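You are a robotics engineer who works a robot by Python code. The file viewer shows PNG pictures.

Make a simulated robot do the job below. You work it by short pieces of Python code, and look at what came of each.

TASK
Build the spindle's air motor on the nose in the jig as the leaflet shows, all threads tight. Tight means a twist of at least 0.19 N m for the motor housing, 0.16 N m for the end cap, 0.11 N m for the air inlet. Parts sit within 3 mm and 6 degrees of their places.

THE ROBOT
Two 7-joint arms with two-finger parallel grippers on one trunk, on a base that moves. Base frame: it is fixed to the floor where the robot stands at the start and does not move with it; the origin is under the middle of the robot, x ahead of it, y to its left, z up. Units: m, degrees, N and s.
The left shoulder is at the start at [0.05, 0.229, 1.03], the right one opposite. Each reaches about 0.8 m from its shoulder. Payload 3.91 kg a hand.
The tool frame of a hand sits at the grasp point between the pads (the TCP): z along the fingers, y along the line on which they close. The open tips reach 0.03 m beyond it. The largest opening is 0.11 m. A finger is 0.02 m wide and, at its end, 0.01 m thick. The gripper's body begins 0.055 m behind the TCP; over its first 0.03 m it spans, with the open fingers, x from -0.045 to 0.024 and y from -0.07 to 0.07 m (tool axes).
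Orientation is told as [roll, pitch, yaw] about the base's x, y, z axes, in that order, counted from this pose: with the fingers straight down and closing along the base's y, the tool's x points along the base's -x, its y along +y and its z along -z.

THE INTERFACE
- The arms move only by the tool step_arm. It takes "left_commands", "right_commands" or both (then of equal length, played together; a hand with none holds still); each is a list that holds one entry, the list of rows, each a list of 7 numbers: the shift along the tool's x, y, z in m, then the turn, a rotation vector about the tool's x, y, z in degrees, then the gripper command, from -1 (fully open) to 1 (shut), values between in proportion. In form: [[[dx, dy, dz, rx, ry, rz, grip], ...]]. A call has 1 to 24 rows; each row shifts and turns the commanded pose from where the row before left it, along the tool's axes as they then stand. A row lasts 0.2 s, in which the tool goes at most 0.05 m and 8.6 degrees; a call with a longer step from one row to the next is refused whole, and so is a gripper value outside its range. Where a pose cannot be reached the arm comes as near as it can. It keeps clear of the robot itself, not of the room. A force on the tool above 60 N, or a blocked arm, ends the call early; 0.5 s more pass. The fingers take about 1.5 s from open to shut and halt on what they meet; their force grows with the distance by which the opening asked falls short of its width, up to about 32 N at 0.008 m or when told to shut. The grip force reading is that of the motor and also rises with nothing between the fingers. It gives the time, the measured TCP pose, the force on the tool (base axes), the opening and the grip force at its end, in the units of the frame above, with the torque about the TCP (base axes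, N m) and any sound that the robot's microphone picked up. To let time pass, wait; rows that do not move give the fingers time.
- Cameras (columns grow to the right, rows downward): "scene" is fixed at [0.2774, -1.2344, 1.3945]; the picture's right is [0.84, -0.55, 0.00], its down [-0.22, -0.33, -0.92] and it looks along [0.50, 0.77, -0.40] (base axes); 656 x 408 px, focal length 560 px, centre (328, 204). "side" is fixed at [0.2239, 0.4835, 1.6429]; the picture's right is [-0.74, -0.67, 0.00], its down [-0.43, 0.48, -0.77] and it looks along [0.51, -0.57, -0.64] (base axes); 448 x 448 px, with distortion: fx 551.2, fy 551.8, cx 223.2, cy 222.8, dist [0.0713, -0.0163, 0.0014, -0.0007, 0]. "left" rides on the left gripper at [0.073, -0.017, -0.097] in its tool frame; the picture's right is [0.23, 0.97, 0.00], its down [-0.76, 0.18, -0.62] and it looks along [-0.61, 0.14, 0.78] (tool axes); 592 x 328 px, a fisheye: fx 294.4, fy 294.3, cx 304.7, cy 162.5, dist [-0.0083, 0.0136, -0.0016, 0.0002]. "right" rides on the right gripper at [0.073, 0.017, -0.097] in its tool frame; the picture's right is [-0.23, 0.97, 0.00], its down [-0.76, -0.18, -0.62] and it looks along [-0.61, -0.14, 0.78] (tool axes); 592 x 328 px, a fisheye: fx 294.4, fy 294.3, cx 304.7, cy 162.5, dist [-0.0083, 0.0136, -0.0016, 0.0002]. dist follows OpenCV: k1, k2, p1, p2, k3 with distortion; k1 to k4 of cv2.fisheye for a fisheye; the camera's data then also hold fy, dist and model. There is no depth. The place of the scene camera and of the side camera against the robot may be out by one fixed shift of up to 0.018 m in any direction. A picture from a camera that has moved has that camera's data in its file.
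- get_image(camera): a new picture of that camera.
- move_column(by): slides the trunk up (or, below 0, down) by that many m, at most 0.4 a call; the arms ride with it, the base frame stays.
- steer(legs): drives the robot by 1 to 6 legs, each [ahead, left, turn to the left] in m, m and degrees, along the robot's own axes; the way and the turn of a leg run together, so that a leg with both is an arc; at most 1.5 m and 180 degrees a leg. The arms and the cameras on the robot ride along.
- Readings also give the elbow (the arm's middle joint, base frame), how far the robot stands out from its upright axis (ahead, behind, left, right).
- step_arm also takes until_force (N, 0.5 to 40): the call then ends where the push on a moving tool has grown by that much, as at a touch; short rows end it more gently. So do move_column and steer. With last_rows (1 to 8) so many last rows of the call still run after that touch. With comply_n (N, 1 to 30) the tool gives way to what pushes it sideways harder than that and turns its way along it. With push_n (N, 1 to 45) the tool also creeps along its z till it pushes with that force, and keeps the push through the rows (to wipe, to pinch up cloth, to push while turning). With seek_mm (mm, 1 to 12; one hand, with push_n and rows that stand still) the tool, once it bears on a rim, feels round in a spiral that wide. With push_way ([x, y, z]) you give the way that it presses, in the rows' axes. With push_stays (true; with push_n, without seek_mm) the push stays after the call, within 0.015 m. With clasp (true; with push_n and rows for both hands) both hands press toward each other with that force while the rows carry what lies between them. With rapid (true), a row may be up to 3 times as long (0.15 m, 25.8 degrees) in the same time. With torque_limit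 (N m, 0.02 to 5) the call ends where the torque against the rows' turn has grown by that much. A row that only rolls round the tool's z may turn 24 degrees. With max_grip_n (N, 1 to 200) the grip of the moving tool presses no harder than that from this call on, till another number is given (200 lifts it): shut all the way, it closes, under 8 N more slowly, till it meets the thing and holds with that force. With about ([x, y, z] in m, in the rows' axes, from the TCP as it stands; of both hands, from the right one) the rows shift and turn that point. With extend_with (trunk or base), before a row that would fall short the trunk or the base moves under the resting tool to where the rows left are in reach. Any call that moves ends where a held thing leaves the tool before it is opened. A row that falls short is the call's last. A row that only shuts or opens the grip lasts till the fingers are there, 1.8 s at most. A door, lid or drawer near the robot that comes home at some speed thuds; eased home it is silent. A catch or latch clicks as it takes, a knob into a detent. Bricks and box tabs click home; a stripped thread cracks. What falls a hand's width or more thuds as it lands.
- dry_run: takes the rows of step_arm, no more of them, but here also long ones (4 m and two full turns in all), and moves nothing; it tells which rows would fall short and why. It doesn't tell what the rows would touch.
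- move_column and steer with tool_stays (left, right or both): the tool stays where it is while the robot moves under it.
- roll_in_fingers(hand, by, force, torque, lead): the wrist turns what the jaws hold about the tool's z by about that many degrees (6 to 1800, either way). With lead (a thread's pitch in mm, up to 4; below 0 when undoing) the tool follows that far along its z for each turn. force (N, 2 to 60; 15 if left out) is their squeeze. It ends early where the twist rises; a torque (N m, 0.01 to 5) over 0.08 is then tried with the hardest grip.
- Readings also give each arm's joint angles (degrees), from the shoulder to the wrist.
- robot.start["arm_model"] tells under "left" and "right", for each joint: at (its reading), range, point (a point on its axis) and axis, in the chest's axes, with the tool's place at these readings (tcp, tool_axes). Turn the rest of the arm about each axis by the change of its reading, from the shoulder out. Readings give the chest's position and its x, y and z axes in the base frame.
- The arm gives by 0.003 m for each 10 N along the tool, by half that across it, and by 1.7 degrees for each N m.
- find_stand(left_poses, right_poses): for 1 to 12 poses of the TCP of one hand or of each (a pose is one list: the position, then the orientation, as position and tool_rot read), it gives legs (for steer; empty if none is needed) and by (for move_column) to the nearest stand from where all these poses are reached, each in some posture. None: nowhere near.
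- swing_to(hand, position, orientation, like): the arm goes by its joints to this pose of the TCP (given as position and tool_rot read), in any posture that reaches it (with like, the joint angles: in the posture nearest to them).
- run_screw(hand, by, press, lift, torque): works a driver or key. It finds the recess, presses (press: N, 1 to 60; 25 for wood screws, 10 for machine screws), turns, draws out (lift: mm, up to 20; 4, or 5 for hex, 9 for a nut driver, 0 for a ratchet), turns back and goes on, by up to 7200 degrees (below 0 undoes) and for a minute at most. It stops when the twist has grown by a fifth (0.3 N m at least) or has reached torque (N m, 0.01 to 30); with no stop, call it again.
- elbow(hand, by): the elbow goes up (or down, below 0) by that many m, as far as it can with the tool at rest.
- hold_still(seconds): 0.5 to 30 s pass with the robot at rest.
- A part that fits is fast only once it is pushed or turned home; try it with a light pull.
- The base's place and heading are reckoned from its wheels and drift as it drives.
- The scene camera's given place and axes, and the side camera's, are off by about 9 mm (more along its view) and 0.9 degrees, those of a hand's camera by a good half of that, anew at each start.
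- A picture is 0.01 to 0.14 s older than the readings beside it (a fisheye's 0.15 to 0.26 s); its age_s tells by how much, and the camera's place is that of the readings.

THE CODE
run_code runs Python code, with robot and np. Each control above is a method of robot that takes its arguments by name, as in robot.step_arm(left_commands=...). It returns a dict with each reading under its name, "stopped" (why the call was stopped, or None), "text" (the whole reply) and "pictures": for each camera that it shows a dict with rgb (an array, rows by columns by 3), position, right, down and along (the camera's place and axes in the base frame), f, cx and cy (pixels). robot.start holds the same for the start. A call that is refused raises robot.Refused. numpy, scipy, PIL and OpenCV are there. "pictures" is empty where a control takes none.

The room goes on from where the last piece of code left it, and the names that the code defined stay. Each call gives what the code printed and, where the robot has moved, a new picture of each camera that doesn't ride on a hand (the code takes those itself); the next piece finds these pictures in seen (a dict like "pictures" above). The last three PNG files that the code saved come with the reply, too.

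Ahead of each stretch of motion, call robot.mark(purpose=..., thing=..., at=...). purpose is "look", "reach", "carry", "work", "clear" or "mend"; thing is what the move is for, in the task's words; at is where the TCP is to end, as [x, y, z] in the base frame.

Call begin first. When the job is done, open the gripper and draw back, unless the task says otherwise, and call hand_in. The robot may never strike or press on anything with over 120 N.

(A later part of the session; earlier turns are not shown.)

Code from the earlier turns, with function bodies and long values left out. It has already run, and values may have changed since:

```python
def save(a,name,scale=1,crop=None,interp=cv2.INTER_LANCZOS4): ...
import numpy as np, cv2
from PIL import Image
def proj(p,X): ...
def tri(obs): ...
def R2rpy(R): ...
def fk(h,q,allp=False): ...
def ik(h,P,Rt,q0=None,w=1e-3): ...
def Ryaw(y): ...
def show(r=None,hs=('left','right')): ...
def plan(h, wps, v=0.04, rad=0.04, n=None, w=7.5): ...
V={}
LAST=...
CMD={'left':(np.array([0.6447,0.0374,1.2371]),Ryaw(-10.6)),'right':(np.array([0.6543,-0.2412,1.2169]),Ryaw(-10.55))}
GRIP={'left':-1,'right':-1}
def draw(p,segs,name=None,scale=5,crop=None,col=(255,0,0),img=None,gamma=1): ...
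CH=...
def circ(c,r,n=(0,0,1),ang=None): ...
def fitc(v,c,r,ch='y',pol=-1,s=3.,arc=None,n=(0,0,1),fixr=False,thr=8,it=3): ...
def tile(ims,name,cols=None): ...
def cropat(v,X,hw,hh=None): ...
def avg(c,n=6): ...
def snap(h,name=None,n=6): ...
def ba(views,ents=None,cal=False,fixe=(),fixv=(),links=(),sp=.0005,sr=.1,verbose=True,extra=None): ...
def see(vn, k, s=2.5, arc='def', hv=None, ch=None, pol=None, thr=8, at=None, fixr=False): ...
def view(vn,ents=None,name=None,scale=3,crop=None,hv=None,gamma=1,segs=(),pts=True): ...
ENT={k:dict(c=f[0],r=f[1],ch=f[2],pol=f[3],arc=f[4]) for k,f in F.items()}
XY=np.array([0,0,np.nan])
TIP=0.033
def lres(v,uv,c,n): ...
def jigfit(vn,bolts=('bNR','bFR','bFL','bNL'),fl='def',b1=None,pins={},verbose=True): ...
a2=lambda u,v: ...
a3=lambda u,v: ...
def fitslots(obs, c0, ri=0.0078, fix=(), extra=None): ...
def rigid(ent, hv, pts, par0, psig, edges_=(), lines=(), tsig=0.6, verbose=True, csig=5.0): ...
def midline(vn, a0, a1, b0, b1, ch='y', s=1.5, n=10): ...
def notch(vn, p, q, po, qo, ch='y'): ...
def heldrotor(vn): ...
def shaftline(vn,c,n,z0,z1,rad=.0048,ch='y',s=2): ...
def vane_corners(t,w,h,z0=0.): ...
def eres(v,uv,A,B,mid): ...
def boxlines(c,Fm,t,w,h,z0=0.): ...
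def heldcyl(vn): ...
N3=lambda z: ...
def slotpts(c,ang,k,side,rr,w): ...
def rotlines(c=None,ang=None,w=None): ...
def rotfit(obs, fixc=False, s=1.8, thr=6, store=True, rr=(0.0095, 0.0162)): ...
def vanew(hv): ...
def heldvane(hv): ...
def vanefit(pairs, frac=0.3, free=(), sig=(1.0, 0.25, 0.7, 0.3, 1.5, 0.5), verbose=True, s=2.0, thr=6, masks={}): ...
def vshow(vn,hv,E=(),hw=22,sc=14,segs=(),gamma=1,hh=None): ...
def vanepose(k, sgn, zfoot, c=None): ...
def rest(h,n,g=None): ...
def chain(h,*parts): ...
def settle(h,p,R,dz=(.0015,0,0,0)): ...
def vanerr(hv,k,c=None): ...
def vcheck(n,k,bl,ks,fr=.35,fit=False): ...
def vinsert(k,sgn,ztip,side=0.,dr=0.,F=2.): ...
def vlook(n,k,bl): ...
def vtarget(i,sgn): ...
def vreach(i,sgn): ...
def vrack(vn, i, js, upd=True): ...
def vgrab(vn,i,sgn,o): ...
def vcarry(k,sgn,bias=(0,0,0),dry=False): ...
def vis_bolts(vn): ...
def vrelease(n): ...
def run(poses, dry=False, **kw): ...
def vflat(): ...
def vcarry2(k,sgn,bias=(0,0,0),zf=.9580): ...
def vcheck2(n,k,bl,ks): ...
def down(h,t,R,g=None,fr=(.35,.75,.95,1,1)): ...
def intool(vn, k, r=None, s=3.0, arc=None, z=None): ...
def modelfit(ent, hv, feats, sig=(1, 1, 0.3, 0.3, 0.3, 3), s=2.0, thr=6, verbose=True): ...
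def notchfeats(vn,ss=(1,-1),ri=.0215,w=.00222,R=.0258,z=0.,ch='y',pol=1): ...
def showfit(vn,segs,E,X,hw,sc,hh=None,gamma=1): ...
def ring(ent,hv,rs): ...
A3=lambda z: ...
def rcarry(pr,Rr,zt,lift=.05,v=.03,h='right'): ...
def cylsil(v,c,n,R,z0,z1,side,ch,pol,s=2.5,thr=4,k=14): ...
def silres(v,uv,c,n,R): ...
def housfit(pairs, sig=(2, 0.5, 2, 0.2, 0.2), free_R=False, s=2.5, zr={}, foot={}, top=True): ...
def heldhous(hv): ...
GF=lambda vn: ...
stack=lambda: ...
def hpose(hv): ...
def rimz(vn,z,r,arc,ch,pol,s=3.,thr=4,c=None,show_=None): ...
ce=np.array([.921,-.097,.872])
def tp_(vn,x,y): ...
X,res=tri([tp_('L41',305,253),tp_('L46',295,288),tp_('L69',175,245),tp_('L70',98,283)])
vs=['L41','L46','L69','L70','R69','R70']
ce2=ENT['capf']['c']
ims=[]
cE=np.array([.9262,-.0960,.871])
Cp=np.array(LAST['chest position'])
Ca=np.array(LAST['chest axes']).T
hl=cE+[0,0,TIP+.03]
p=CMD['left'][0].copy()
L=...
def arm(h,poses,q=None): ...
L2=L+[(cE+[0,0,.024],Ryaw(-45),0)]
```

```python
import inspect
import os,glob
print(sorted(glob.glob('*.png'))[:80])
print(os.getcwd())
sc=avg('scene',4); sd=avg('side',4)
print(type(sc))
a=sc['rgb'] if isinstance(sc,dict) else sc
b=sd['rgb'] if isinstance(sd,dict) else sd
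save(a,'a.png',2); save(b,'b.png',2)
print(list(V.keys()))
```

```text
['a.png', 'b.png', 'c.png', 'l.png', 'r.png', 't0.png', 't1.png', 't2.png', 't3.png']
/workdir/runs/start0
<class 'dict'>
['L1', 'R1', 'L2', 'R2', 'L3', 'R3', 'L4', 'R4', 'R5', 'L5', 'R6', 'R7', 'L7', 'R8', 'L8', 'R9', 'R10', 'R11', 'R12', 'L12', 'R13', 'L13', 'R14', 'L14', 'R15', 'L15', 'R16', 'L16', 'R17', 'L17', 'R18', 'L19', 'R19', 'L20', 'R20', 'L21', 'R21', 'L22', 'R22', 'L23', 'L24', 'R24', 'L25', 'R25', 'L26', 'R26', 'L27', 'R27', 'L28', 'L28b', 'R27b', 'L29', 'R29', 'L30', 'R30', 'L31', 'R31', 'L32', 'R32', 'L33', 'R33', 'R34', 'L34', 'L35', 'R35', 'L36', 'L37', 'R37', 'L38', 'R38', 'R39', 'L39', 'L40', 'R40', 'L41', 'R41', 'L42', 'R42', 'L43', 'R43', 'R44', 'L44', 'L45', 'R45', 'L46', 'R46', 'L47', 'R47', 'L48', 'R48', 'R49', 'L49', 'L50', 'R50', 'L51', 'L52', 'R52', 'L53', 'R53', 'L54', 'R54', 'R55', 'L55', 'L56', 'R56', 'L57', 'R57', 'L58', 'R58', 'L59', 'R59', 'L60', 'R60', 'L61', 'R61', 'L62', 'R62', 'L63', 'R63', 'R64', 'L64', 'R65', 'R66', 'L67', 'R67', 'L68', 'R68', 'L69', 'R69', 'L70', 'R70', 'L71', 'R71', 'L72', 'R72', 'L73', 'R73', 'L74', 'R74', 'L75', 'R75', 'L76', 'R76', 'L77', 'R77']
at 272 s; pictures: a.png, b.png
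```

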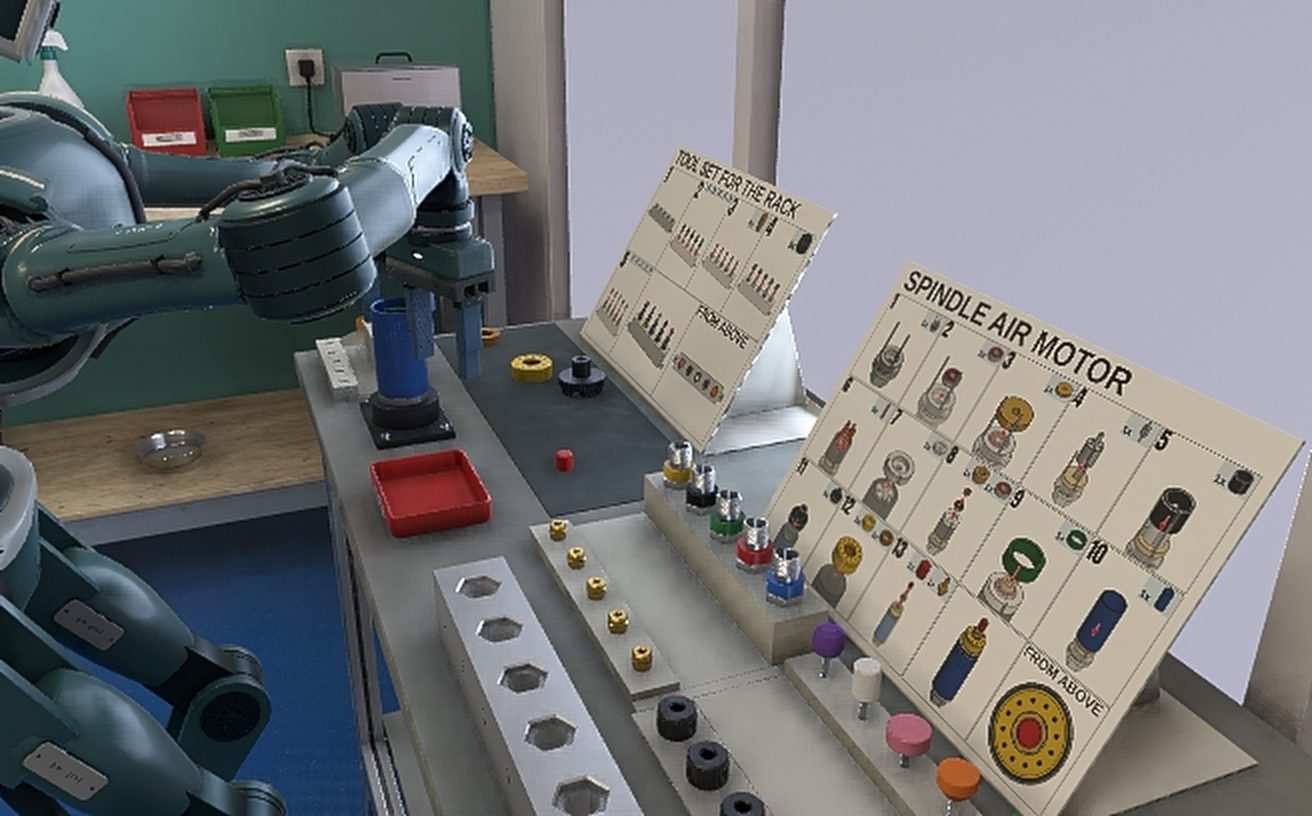

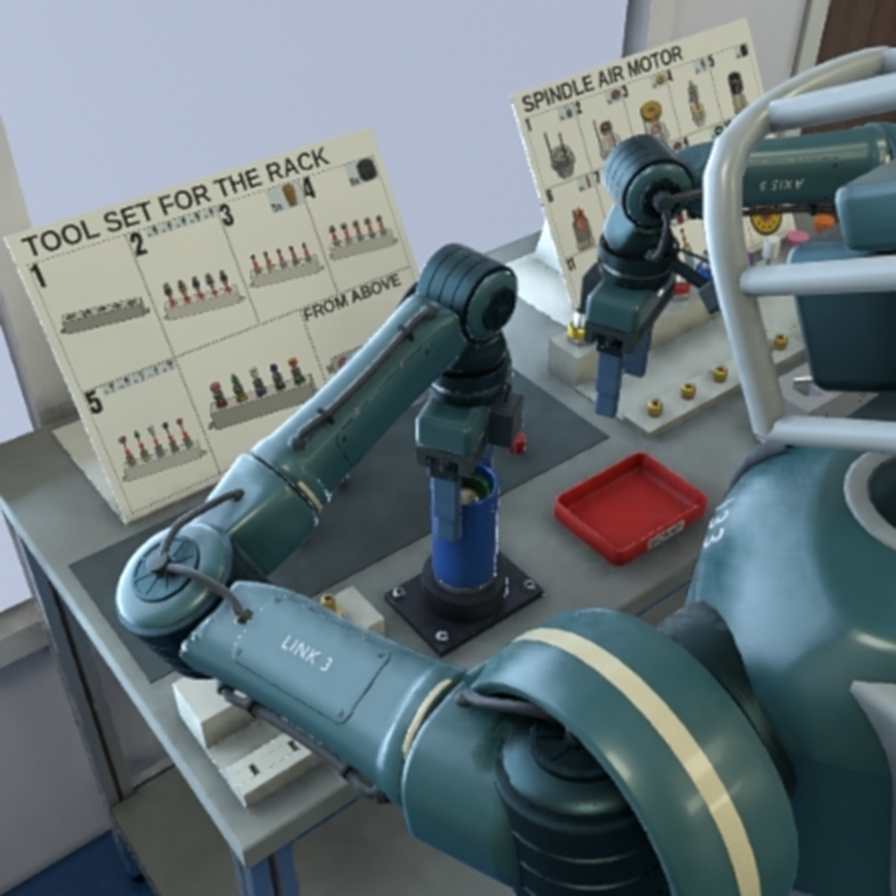

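```python
robot.mark(purpose='reach',thing='end cap',at=[0.9262,-0.096,0.895])
L2_=L+[L[-1]]*2
r=run({'left':L2_})
show(r)
snap('left','L78')
view('L78',name='a.png',scale=2)
```

```text
t 276.7 stopped: None {"left joints allow a turn about the tool's z of": [160.0, -180.0]}
  left [ 0.9262 -0.0956  0.9338] [-0.3, 0.0, -45.2] err mm [ 0.   0.4 -0.2] deg [-0.21  0.21 -0.2 ] F [0.3, -0.7, 0.2] T [-0.02, -0.03, 0.02] gap 0.0738 0.1 q [ 88  -9 -86  16  85 -90  -9] {'left_mean force': [0.18, 0.03, 0.27]}
  right [ 0.6774 -0.2704  1.0247] [0.3, 0.0, 13.7] err mm [-0.1 -0.1 -0.3] deg [ 0.29  0.07 -0.3 ] F [0.4, -0.6, 0.0] T [-0.01, 0.0, 0.04] gap 0.0634 0.0 q [ 106   45  -95  111  -77   92 -139] {'right_mean force': [-0.03, -0.06, -0.19]}
at 277 s; pictures: scene, side, a.png
```

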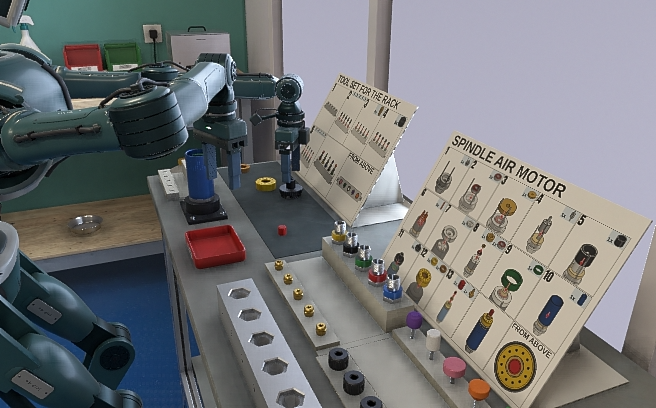

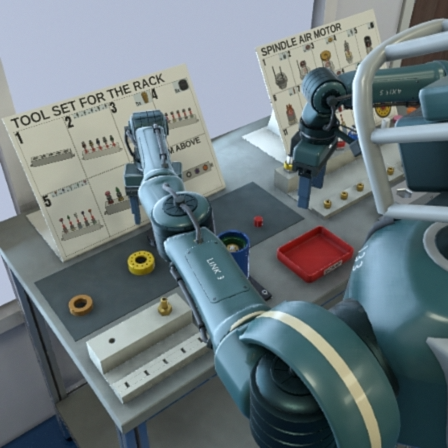

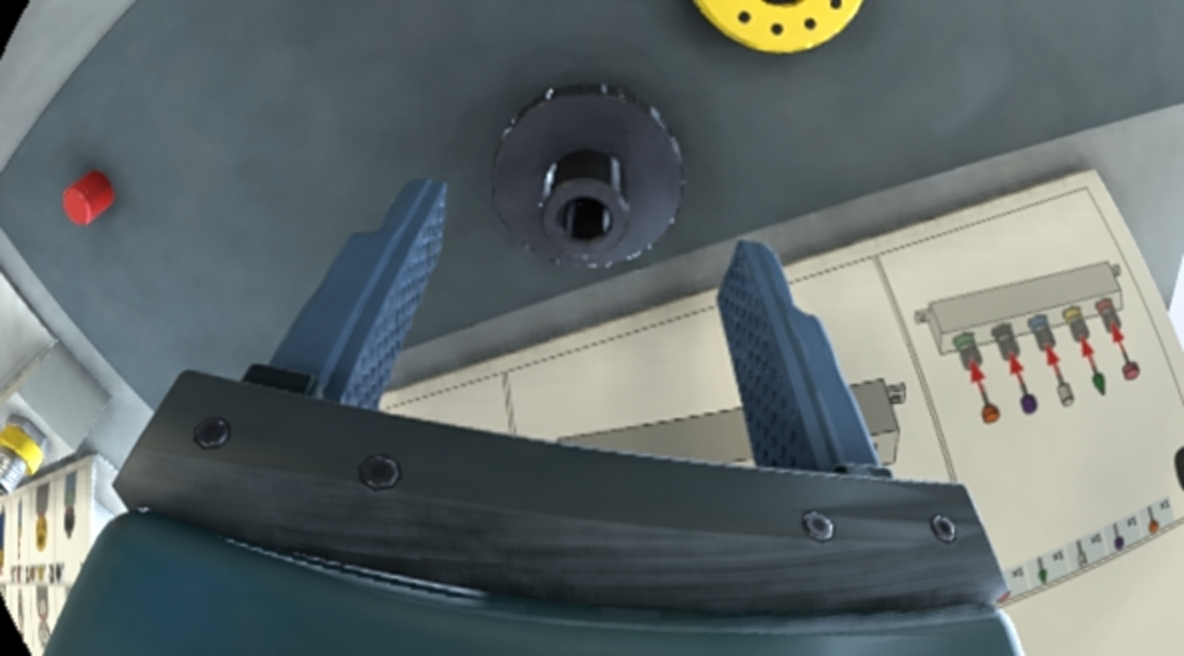

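```python
def circ(c,r,n=72): 
    t=np.linspace(0,2*np.pi,n+1); return np.array(c)+r*np.c_[np.cos(t),np.sin(t),0*t]
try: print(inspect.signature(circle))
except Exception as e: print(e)
v=V['L78']
c=cE[:2]
segs=[circ(np.r_[c,.871],.0286),circ(np.r_[c,.871],.0300),circ(np.r_[c,.8925],.0056),circ(np.r_[c,.8925],.011),circ(np.r_[c,.871],.011)]
a=draw(v,segs,scale=8,crop=(235,30,355,145),gamma=.6)
b=draw(v,[],scale=8,crop=(235,30,355,145),gamma=.6)
Image.fromarray(np.hstack([a,b])).save('a.png')
print(v['tp'],v['position'])
for arc,ch,pol in [(None,'y',1)]:
    c_,r_,uv,rms=fitc(v,np.r_[c,.8925],.0056,ch,pol,2.5,arc); print(c_,r_,len(uv),rms)
```

```text
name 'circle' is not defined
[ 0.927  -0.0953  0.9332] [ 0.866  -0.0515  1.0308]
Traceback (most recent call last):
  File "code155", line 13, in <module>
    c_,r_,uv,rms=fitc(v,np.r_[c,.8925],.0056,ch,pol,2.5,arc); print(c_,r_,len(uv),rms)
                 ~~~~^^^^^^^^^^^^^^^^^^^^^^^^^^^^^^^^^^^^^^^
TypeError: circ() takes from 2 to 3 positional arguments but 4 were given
at 277 s; pictures: a.png
```

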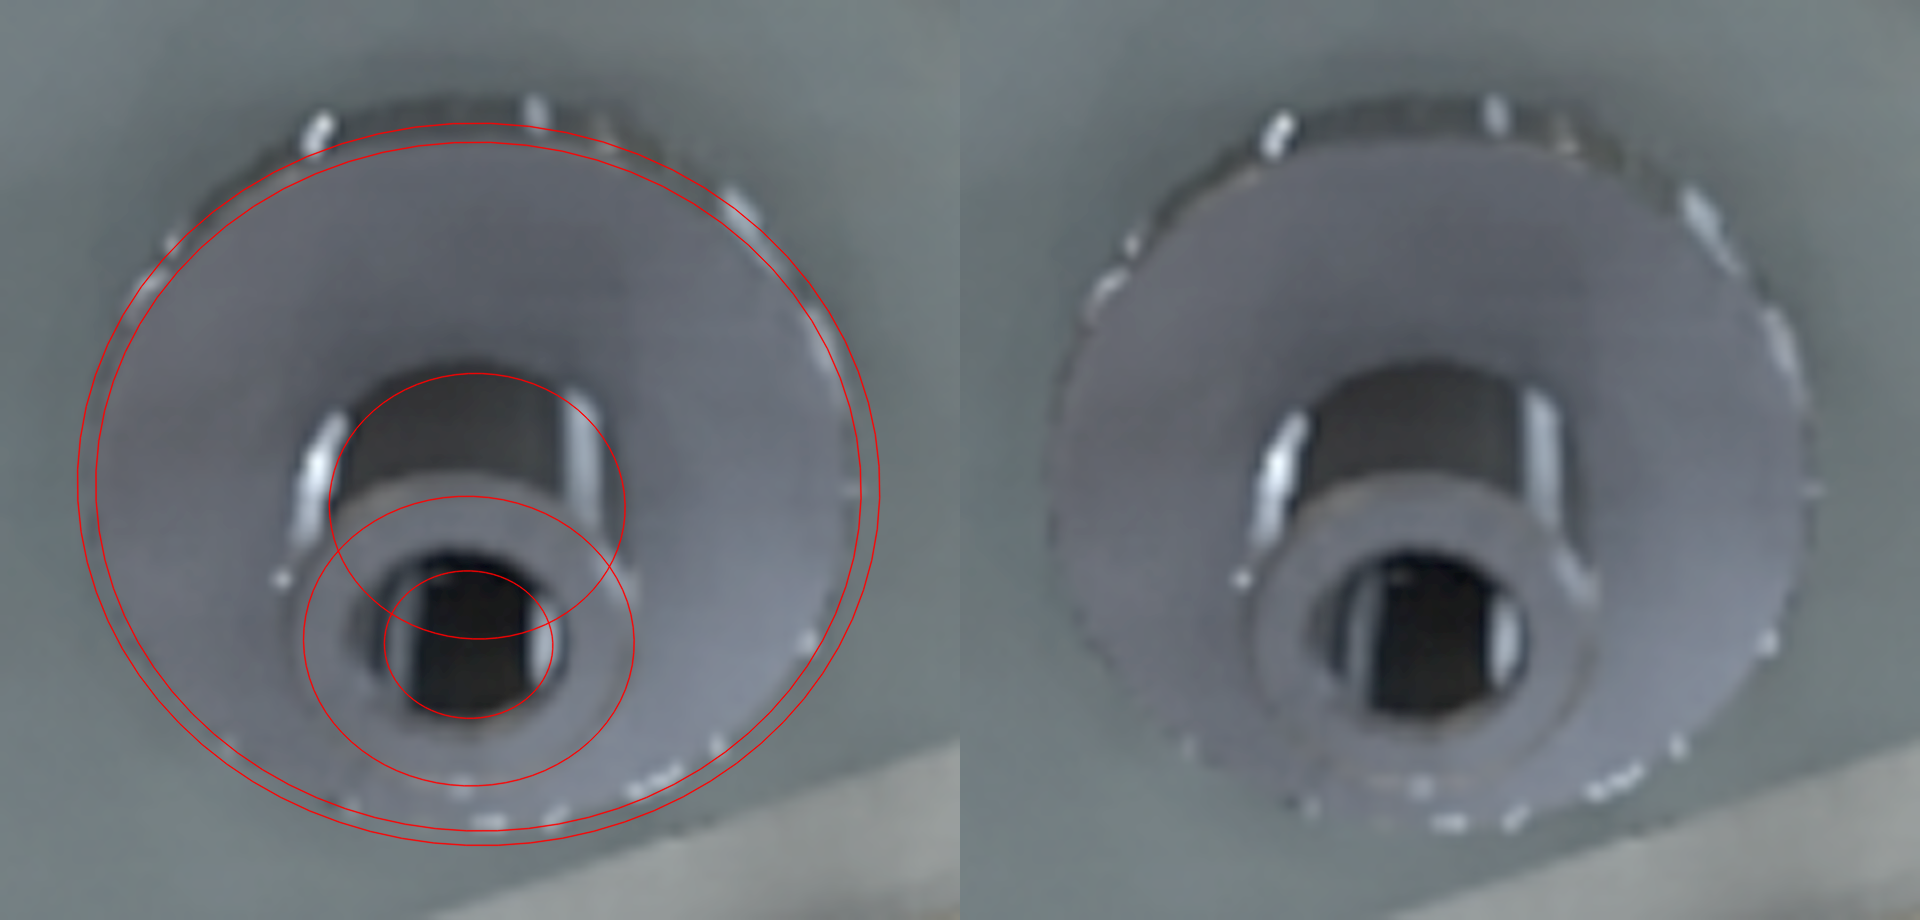

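```python
import dis,gc,types,linecache
def allnames(co):
    s=set(co.co_names)
    for k in co.co_consts:
        if isinstance(k,types.CodeType): s|=allnames(k)
    return s
us=[n for n,f in list(globals().items()) if isinstance(f,types.FunctionType) and 'circ' in allnames(f.__code__)]
print(us)
old=[o for o in gc.get_objects() if isinstance(o,types.FunctionType) and o.__name__=='circ']
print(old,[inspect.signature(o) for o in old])
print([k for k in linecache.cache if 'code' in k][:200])
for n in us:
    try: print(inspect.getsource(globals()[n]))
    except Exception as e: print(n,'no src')
```

```text
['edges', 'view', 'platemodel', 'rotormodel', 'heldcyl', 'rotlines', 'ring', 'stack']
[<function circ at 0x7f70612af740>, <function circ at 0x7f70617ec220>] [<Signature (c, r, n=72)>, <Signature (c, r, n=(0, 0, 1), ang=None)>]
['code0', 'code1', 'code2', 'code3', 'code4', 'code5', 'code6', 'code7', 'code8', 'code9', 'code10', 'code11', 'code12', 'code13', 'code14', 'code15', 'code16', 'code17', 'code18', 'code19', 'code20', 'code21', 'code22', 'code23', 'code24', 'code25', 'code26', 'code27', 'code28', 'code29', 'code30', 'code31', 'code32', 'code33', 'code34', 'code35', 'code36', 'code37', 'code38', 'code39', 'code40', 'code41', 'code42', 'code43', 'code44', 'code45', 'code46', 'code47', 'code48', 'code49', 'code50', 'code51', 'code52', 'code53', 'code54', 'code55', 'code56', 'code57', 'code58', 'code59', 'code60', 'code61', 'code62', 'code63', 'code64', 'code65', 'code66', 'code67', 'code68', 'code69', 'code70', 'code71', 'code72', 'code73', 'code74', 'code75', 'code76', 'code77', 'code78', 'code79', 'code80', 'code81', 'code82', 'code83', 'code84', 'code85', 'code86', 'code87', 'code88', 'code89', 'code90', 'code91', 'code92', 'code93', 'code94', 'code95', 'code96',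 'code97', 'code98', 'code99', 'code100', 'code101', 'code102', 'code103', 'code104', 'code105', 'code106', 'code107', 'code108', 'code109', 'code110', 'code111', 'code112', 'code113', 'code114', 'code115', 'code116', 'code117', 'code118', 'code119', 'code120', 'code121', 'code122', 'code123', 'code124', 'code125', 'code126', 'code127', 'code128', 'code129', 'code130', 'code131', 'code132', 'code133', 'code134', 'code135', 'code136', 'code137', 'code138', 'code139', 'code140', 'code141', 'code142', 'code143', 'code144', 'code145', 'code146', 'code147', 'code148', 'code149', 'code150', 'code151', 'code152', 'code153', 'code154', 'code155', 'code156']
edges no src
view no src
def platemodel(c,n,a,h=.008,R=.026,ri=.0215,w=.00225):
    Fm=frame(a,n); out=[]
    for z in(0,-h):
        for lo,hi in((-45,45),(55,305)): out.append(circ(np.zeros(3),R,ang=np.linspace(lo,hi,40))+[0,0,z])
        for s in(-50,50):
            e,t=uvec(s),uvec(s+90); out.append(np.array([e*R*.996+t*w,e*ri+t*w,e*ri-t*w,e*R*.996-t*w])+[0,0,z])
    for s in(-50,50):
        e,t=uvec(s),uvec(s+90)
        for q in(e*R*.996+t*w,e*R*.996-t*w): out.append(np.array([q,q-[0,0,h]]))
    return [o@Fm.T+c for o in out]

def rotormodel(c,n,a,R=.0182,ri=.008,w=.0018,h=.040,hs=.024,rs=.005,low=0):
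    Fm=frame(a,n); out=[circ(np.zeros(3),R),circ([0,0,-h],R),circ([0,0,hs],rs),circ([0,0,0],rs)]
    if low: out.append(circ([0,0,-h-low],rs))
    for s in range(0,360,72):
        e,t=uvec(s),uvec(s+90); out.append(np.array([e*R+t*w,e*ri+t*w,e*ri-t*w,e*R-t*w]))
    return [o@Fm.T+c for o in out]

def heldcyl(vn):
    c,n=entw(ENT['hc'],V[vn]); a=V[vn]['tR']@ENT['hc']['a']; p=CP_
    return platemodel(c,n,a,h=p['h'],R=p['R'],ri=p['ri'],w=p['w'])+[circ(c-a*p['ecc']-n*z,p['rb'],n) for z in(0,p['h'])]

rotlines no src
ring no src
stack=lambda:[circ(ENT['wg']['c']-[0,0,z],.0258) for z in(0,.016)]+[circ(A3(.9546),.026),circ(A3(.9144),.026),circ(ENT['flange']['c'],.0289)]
at 277 s; pictures: none, as the robot has not moved
```

```python
circ=[o for o in old if 'ang' in inspect.signature(o).parameters][0]
import ast
SRC={}
for i in range(160):
    e=linecache.cache.get(f'code{i}')
    if not e or len(e)<3: continue
    txt=''.join(l if l.endswith('\n') else l+'\n' for l in e[2])
    try: tr=ast.parse(txt)
    except Exception as ex: continue
    for nd in tr.body:
        if isinstance(nd,ast.FunctionDef): SRC[nd.name]=(i,ast.get_source_segment(txt,nd))
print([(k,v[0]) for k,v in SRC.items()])
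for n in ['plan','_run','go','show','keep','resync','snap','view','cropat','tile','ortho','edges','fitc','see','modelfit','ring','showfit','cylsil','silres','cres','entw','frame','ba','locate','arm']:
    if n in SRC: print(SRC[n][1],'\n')
```

```text
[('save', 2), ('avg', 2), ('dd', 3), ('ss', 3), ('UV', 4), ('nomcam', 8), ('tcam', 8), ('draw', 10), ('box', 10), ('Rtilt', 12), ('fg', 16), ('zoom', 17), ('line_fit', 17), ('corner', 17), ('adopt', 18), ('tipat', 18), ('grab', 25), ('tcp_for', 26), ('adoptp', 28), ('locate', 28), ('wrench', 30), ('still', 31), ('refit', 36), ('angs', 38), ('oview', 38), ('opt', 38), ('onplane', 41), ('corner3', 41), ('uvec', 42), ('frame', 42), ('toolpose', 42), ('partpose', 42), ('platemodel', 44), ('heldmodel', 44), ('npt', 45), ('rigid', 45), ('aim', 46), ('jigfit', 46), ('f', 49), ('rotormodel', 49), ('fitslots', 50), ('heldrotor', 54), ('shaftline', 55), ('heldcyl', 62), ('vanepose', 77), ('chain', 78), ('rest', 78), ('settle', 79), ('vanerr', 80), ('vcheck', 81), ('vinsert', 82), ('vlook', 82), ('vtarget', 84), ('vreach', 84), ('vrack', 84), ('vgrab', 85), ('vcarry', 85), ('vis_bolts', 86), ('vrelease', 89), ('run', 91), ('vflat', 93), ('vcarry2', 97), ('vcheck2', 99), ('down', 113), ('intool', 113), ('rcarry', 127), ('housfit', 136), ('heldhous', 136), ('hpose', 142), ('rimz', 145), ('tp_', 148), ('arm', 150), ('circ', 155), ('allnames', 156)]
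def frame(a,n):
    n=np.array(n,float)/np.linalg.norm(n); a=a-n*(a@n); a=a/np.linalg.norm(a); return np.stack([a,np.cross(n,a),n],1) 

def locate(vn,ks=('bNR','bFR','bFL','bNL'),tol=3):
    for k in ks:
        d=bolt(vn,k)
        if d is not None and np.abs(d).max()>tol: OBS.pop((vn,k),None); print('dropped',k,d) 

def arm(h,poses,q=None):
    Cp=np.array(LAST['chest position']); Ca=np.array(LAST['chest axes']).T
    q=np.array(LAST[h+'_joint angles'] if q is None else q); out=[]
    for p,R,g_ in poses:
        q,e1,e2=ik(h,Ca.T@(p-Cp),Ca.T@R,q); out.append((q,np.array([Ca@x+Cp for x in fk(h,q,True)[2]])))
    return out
at 277 s; pictures: none, as the robot has not moved
```

```python
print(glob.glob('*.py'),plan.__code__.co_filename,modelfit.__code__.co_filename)
import re
alltxt={i:''.join(l if l.endswith('\n') else l+'\n' for l in linecache.cache[f'code{i}'][2]) for i in range(157) if len(linecache.cache.get(f'code{i}',()))>2}
def src(n):
    out=None
    for i,t in alltxt.items():
        for m in re.finditer(r'^def '+n+r'\(.*\n(?:[ \t]+.*\n)*',t,re.M): out=(i,m.group(0))
    return out
for n in ['plan','go','keep','resync','snap','view','cropat','tile','ortho','edges','fitc','see','modelfit','ring','showfit','cylsil','silres','cres','entw','ba','heldhous','housfit','hpose']:
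    s=src(n); print(s[1] if s else n+' ?')
```

```text
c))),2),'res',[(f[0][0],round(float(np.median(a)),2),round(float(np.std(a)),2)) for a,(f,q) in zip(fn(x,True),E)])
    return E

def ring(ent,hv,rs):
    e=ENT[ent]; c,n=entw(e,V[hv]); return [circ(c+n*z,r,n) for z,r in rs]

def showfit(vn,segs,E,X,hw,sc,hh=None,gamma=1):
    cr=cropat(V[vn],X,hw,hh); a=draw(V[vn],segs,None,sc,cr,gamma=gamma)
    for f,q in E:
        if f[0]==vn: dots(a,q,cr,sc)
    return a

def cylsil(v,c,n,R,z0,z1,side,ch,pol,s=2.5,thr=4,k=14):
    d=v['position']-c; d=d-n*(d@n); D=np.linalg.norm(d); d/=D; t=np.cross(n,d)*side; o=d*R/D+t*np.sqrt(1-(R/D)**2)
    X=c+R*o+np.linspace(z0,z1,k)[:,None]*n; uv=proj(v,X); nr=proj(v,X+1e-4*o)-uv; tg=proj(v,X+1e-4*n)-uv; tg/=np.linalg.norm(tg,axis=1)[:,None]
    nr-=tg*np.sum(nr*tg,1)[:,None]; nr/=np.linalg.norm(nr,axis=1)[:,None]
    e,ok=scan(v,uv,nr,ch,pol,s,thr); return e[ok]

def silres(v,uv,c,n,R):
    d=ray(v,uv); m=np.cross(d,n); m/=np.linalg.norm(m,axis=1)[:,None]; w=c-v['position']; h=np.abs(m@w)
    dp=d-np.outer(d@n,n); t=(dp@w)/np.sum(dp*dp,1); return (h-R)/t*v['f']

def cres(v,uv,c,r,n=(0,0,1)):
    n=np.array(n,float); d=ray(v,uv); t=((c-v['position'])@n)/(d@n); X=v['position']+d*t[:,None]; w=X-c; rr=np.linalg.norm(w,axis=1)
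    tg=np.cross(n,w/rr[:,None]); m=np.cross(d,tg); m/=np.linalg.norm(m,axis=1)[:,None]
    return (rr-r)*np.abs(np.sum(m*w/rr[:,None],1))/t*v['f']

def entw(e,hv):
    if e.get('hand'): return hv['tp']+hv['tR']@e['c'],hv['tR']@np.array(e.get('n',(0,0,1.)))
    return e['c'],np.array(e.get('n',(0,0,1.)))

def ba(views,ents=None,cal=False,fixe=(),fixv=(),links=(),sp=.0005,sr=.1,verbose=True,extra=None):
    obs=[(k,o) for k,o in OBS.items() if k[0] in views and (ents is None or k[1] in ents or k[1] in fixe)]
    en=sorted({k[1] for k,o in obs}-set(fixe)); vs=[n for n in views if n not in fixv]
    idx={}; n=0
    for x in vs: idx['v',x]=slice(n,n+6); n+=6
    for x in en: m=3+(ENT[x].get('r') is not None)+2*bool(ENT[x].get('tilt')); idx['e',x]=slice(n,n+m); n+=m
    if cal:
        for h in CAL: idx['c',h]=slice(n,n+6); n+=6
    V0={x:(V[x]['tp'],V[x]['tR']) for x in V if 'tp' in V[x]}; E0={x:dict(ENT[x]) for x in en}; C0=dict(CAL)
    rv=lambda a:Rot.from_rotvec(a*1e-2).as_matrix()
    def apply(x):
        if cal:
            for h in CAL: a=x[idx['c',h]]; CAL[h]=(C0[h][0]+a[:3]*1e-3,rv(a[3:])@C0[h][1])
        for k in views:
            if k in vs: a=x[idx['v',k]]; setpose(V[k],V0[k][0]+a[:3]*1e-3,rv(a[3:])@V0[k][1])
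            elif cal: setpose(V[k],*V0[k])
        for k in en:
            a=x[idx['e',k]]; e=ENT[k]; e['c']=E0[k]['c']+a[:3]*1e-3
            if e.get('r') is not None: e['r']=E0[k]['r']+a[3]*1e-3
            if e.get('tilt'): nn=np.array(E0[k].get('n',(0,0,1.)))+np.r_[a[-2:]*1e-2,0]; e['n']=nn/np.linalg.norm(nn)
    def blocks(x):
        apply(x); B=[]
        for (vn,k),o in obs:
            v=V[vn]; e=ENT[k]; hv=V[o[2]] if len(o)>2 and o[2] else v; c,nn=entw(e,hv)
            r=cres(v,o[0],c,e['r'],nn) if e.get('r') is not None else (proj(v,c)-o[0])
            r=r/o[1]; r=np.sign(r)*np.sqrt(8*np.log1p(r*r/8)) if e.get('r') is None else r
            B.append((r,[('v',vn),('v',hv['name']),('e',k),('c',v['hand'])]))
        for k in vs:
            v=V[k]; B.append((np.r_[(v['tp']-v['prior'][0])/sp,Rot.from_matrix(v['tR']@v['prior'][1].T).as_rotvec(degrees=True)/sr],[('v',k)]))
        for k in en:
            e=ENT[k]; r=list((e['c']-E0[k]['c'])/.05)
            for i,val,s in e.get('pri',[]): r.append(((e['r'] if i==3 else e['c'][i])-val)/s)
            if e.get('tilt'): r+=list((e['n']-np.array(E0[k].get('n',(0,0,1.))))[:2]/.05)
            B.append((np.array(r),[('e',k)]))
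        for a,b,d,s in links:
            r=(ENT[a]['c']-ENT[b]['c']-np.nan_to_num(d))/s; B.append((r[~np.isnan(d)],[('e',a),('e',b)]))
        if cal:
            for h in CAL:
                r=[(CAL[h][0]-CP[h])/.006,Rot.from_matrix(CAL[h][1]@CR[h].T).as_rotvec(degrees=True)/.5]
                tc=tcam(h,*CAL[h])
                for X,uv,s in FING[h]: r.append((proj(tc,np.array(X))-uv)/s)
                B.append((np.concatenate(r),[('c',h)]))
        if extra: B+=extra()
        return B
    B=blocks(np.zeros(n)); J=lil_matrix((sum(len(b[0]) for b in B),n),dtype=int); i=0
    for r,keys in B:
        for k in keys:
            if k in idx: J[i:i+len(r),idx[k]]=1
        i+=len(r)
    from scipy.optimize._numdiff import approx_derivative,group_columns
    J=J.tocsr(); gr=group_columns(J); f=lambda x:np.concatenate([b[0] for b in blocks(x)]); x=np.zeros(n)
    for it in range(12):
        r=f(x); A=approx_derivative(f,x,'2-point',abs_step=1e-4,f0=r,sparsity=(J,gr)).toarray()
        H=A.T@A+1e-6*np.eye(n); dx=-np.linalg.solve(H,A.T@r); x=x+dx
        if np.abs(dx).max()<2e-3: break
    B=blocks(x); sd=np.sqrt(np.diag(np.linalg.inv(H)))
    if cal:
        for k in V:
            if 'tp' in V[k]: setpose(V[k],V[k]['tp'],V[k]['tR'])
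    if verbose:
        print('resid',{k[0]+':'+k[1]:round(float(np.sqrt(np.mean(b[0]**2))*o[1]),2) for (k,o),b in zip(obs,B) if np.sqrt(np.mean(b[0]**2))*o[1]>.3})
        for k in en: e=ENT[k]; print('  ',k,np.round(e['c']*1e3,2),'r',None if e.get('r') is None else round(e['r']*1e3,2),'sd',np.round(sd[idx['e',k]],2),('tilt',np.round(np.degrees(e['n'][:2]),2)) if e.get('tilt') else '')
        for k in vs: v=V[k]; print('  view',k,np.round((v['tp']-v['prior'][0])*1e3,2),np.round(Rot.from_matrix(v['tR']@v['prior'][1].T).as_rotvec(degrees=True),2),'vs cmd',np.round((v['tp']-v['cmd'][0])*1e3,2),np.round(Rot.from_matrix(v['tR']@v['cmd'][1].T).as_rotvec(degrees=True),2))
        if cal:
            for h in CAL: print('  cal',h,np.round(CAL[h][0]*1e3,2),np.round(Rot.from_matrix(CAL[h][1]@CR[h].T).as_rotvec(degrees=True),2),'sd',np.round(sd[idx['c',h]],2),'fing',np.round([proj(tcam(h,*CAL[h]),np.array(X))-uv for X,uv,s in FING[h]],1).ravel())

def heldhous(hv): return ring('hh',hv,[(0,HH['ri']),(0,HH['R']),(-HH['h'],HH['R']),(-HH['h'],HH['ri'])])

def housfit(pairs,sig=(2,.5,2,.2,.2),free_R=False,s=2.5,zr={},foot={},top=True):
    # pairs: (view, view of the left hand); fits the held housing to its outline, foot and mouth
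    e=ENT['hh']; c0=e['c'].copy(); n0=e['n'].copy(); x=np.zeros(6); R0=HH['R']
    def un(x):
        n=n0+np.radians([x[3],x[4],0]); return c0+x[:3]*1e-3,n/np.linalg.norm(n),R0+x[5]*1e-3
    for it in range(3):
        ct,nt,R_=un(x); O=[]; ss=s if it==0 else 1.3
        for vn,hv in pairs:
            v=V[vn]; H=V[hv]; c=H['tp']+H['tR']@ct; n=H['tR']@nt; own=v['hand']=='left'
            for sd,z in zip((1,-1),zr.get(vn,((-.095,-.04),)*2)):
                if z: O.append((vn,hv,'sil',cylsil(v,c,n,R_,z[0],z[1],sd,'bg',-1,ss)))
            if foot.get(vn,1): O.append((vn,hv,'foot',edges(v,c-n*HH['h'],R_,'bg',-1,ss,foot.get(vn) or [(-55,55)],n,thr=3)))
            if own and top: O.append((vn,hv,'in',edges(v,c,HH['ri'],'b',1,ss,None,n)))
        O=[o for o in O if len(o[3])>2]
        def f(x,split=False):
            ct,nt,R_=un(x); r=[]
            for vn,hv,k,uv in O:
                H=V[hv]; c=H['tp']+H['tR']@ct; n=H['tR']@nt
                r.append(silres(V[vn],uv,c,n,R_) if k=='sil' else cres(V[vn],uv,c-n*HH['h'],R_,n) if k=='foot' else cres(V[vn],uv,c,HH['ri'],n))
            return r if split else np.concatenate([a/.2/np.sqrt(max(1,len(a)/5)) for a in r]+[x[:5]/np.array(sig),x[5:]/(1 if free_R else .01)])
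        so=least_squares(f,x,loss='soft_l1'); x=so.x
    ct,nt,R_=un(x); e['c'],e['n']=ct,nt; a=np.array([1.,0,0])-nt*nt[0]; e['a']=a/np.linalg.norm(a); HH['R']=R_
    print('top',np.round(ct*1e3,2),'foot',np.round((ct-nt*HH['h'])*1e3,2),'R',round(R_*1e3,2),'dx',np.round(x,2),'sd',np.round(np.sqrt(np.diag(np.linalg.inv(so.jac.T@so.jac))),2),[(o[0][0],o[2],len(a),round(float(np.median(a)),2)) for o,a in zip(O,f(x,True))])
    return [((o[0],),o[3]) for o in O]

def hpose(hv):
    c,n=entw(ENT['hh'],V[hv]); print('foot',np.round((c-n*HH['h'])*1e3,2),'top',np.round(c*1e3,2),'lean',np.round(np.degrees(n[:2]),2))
at 277 s; pictures: none, as the robot has not moved
```

```python
for n in ['plan','go','keep','resync','snap','view','cropat','tile','ortho','edges','fitc','see','modelfit','scan']:
    s=src(n); print(s[1] if s else n+' ?')
```

```text
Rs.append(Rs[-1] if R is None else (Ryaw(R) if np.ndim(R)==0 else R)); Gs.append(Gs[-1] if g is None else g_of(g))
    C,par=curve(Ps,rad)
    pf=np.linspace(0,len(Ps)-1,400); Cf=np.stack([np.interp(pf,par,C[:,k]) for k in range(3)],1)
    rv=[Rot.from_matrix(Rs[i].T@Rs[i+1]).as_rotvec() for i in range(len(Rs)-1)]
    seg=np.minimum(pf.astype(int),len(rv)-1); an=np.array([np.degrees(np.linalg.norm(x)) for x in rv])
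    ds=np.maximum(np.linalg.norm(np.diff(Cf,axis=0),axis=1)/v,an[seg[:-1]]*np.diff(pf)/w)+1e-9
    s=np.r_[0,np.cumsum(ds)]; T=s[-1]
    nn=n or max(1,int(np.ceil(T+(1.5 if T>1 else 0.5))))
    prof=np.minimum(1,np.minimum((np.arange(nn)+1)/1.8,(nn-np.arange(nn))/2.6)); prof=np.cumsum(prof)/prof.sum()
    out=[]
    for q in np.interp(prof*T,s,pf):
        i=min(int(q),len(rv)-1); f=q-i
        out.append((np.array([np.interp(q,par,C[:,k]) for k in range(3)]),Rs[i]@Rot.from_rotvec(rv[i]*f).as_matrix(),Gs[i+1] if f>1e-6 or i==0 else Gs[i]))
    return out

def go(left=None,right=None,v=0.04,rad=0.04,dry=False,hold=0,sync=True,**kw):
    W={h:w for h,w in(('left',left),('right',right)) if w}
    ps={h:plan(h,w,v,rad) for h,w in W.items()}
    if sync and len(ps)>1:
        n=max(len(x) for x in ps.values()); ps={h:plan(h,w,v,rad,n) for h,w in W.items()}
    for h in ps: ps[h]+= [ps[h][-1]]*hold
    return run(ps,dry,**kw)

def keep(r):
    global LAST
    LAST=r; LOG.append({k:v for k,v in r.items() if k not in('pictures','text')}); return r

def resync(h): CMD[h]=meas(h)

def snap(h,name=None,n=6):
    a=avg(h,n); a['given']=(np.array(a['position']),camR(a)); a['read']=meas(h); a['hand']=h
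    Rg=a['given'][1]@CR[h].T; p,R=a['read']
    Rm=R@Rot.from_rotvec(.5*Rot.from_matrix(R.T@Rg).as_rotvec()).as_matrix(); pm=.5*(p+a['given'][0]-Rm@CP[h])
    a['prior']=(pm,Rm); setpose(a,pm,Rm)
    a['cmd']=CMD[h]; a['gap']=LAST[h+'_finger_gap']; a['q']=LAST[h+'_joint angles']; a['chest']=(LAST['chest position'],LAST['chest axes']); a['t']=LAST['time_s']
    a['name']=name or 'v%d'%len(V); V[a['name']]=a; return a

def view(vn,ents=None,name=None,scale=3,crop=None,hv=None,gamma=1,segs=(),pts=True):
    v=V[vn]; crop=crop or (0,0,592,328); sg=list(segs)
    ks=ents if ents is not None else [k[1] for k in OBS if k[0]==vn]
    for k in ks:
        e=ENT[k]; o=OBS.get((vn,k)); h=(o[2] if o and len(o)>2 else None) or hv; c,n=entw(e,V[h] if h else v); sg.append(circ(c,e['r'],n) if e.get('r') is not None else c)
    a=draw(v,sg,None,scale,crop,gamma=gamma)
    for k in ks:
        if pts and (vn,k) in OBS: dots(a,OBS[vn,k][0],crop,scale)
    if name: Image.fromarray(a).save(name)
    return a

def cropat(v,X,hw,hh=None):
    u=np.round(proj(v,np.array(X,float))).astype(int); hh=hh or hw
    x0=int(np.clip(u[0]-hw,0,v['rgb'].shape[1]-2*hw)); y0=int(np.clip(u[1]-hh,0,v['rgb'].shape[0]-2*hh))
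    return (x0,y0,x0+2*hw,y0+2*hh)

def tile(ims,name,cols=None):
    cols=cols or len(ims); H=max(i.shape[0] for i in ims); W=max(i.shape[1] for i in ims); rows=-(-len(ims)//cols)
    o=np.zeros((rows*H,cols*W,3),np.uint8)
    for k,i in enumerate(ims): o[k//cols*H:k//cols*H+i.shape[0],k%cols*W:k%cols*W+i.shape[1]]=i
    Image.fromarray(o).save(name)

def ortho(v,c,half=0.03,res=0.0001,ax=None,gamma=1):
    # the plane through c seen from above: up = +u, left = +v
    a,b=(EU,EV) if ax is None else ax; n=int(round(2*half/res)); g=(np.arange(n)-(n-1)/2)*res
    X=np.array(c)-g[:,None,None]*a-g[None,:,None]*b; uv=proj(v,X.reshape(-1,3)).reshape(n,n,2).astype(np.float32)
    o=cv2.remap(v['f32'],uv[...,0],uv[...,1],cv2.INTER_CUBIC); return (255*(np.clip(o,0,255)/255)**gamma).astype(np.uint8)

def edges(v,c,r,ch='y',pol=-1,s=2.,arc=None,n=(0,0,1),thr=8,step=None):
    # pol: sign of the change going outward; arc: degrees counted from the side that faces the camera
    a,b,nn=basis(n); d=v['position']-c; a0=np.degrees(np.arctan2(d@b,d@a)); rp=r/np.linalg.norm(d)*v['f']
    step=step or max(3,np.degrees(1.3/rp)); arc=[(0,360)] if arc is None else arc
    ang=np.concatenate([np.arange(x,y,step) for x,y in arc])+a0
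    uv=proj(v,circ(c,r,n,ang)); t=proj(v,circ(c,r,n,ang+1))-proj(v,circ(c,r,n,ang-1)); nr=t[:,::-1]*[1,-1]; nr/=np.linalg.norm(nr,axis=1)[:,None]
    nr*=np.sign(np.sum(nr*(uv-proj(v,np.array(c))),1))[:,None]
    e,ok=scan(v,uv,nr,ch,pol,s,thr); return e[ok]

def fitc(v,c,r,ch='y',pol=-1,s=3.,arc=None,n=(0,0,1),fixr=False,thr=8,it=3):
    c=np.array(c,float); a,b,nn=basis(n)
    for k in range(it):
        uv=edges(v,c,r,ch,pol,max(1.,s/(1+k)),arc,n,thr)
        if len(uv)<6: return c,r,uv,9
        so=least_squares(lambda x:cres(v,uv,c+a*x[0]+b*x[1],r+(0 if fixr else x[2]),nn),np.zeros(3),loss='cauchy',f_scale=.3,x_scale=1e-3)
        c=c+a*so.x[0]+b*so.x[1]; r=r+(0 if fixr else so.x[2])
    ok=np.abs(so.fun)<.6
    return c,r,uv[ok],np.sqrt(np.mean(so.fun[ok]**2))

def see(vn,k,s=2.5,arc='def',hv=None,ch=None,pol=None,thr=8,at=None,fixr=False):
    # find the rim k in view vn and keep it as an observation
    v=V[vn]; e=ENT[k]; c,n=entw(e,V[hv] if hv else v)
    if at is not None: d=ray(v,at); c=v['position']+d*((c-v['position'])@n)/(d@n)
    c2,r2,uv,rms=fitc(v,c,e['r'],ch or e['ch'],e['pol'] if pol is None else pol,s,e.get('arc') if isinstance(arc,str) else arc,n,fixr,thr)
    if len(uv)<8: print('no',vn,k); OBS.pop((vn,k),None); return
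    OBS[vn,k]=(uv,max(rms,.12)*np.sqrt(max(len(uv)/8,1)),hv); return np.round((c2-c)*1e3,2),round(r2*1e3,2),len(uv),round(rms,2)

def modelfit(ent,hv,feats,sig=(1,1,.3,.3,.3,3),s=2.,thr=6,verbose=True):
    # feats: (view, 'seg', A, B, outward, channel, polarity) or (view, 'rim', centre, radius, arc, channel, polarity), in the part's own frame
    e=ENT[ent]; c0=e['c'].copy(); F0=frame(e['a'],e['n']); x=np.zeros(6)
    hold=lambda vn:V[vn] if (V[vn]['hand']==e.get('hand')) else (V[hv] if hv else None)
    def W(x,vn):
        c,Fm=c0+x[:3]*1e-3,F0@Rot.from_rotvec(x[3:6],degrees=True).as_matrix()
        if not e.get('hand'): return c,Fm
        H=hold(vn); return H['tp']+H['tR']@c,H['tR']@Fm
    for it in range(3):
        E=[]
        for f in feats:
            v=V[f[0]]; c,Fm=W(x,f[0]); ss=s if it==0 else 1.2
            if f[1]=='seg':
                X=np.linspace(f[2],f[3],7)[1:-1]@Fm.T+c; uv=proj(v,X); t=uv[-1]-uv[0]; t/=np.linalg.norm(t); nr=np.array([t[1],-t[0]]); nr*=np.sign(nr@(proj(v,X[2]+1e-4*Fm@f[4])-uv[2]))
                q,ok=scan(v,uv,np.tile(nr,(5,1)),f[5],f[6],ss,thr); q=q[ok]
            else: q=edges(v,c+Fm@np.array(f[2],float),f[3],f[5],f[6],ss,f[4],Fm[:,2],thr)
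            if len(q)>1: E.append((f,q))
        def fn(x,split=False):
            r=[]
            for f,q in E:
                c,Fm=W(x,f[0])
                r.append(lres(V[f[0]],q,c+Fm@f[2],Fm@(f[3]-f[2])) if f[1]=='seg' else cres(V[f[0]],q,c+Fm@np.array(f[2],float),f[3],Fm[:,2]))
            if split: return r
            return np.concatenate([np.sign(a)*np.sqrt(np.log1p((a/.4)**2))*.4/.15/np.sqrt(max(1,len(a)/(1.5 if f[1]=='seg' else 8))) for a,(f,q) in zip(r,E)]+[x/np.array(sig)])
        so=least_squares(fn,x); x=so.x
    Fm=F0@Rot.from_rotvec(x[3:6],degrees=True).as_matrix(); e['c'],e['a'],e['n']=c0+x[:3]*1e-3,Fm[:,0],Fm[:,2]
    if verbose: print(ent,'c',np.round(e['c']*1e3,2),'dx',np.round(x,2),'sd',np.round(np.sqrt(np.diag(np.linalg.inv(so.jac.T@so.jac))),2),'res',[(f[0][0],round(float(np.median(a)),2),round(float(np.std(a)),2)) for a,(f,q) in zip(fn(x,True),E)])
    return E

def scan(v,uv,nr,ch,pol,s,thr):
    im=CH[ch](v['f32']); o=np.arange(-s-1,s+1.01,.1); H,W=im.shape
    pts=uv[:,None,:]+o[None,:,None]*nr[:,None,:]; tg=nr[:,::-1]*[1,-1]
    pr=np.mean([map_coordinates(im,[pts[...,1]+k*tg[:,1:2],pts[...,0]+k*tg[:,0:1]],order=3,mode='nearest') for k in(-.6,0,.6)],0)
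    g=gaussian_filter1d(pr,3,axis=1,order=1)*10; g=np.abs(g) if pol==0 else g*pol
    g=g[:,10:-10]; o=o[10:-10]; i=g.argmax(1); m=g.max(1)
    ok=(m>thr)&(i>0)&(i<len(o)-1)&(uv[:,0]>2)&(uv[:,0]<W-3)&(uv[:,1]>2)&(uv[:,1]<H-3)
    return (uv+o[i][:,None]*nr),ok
at 277 s; pictures: none, as the robot has not moved
```

```python
print(src('CH') , [l for t in alltxt.values() for l in t.split('\n') if l.startswith('CH')])
v=V['L78']; cr=(235,30,355,145)
ims=[]
for ch in ['y','b','bg']:
    im=CH[ch](v['f32'])[cr[1]:cr[3],cr[0]:cr[2]]; lo,hi=np.percentile(im,[2,95]); im=np.clip((im-lo)/(hi-lo),0,1)*255
    ims.append(cv2.resize(np.dstack([im]*3).astype(np.uint8),None,fx=5,fy=5,interpolation=cv2.INTER_CUBIC))
tile(ims,'a.png')
res=[]
for z,r,ch,pol,arc in [(.871,.0286,'y',-1,[(-100,100)]),(.871,.0286,'bg',-1,None),(.871,.0286,'b',-1,None),(.871,.0118,'y',1,[(-50,50)]),(.8925,.012,'y',-1,[(-45,45)]),(.8925,.0068,'y',1,None)]:
    c_,r_,uv,rms=fitc(v,np.r_[cE[:2],z],r,ch,pol,2.,arc,thr=3); print(z,ch,np.round(c_*1e3,2),round(r_*1e3,2),len(uv),round(rms,2)); res.append((c_,r_,uv))
a=draw(v,[circ(c_,r_) for c_,r_,uv in res],None,8,cr,gamma=.6)
Image.fromarray(a).save('b.png')
```

```text
None ["CH={'y':lambda a:a@np.array([.3,.5,.2]),'r':lambda a:a[...,0]-.5*(a[...,1]+a[...,2]),'g':lambda a:a[...,1],'gr':lambda a:a[...,1]-.5*(a[...,0]+a[...,2]),'R':lambda a:a[...,0],'b':lambda a:a[...,2],'bl':lambda a:a[...,2]-a[...,0],'ye':lambda a:a[...,0]-a[...,2]}", "CH['nb']=lambda a:-a[...,2]; CH['ny']=lambda a:-CH['y'](a)", "CH['bg']=lambda a:a[...,2]-.5*(a[...,0]+a[...,1])"]
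0.871 y [926.02 -95.8  871.  ] 28.71 31 0.27
0.871 bg [923.96 -96.85 871.  ] 30.06 20 0.31
0.871 b [925.91 -95.76 871.  ] 28.63 53 0.29
0.871 y [925.44 -96.35 871.  ] 11.64 21 0.13
0.8925 y [924.32 -95.81 892.5 ] 11.04 23 0.14
0.8925 y [925.91 -95.6  892.5 ] 6.7 39 0.29
at 277 s; pictures: a.png, b.png
```

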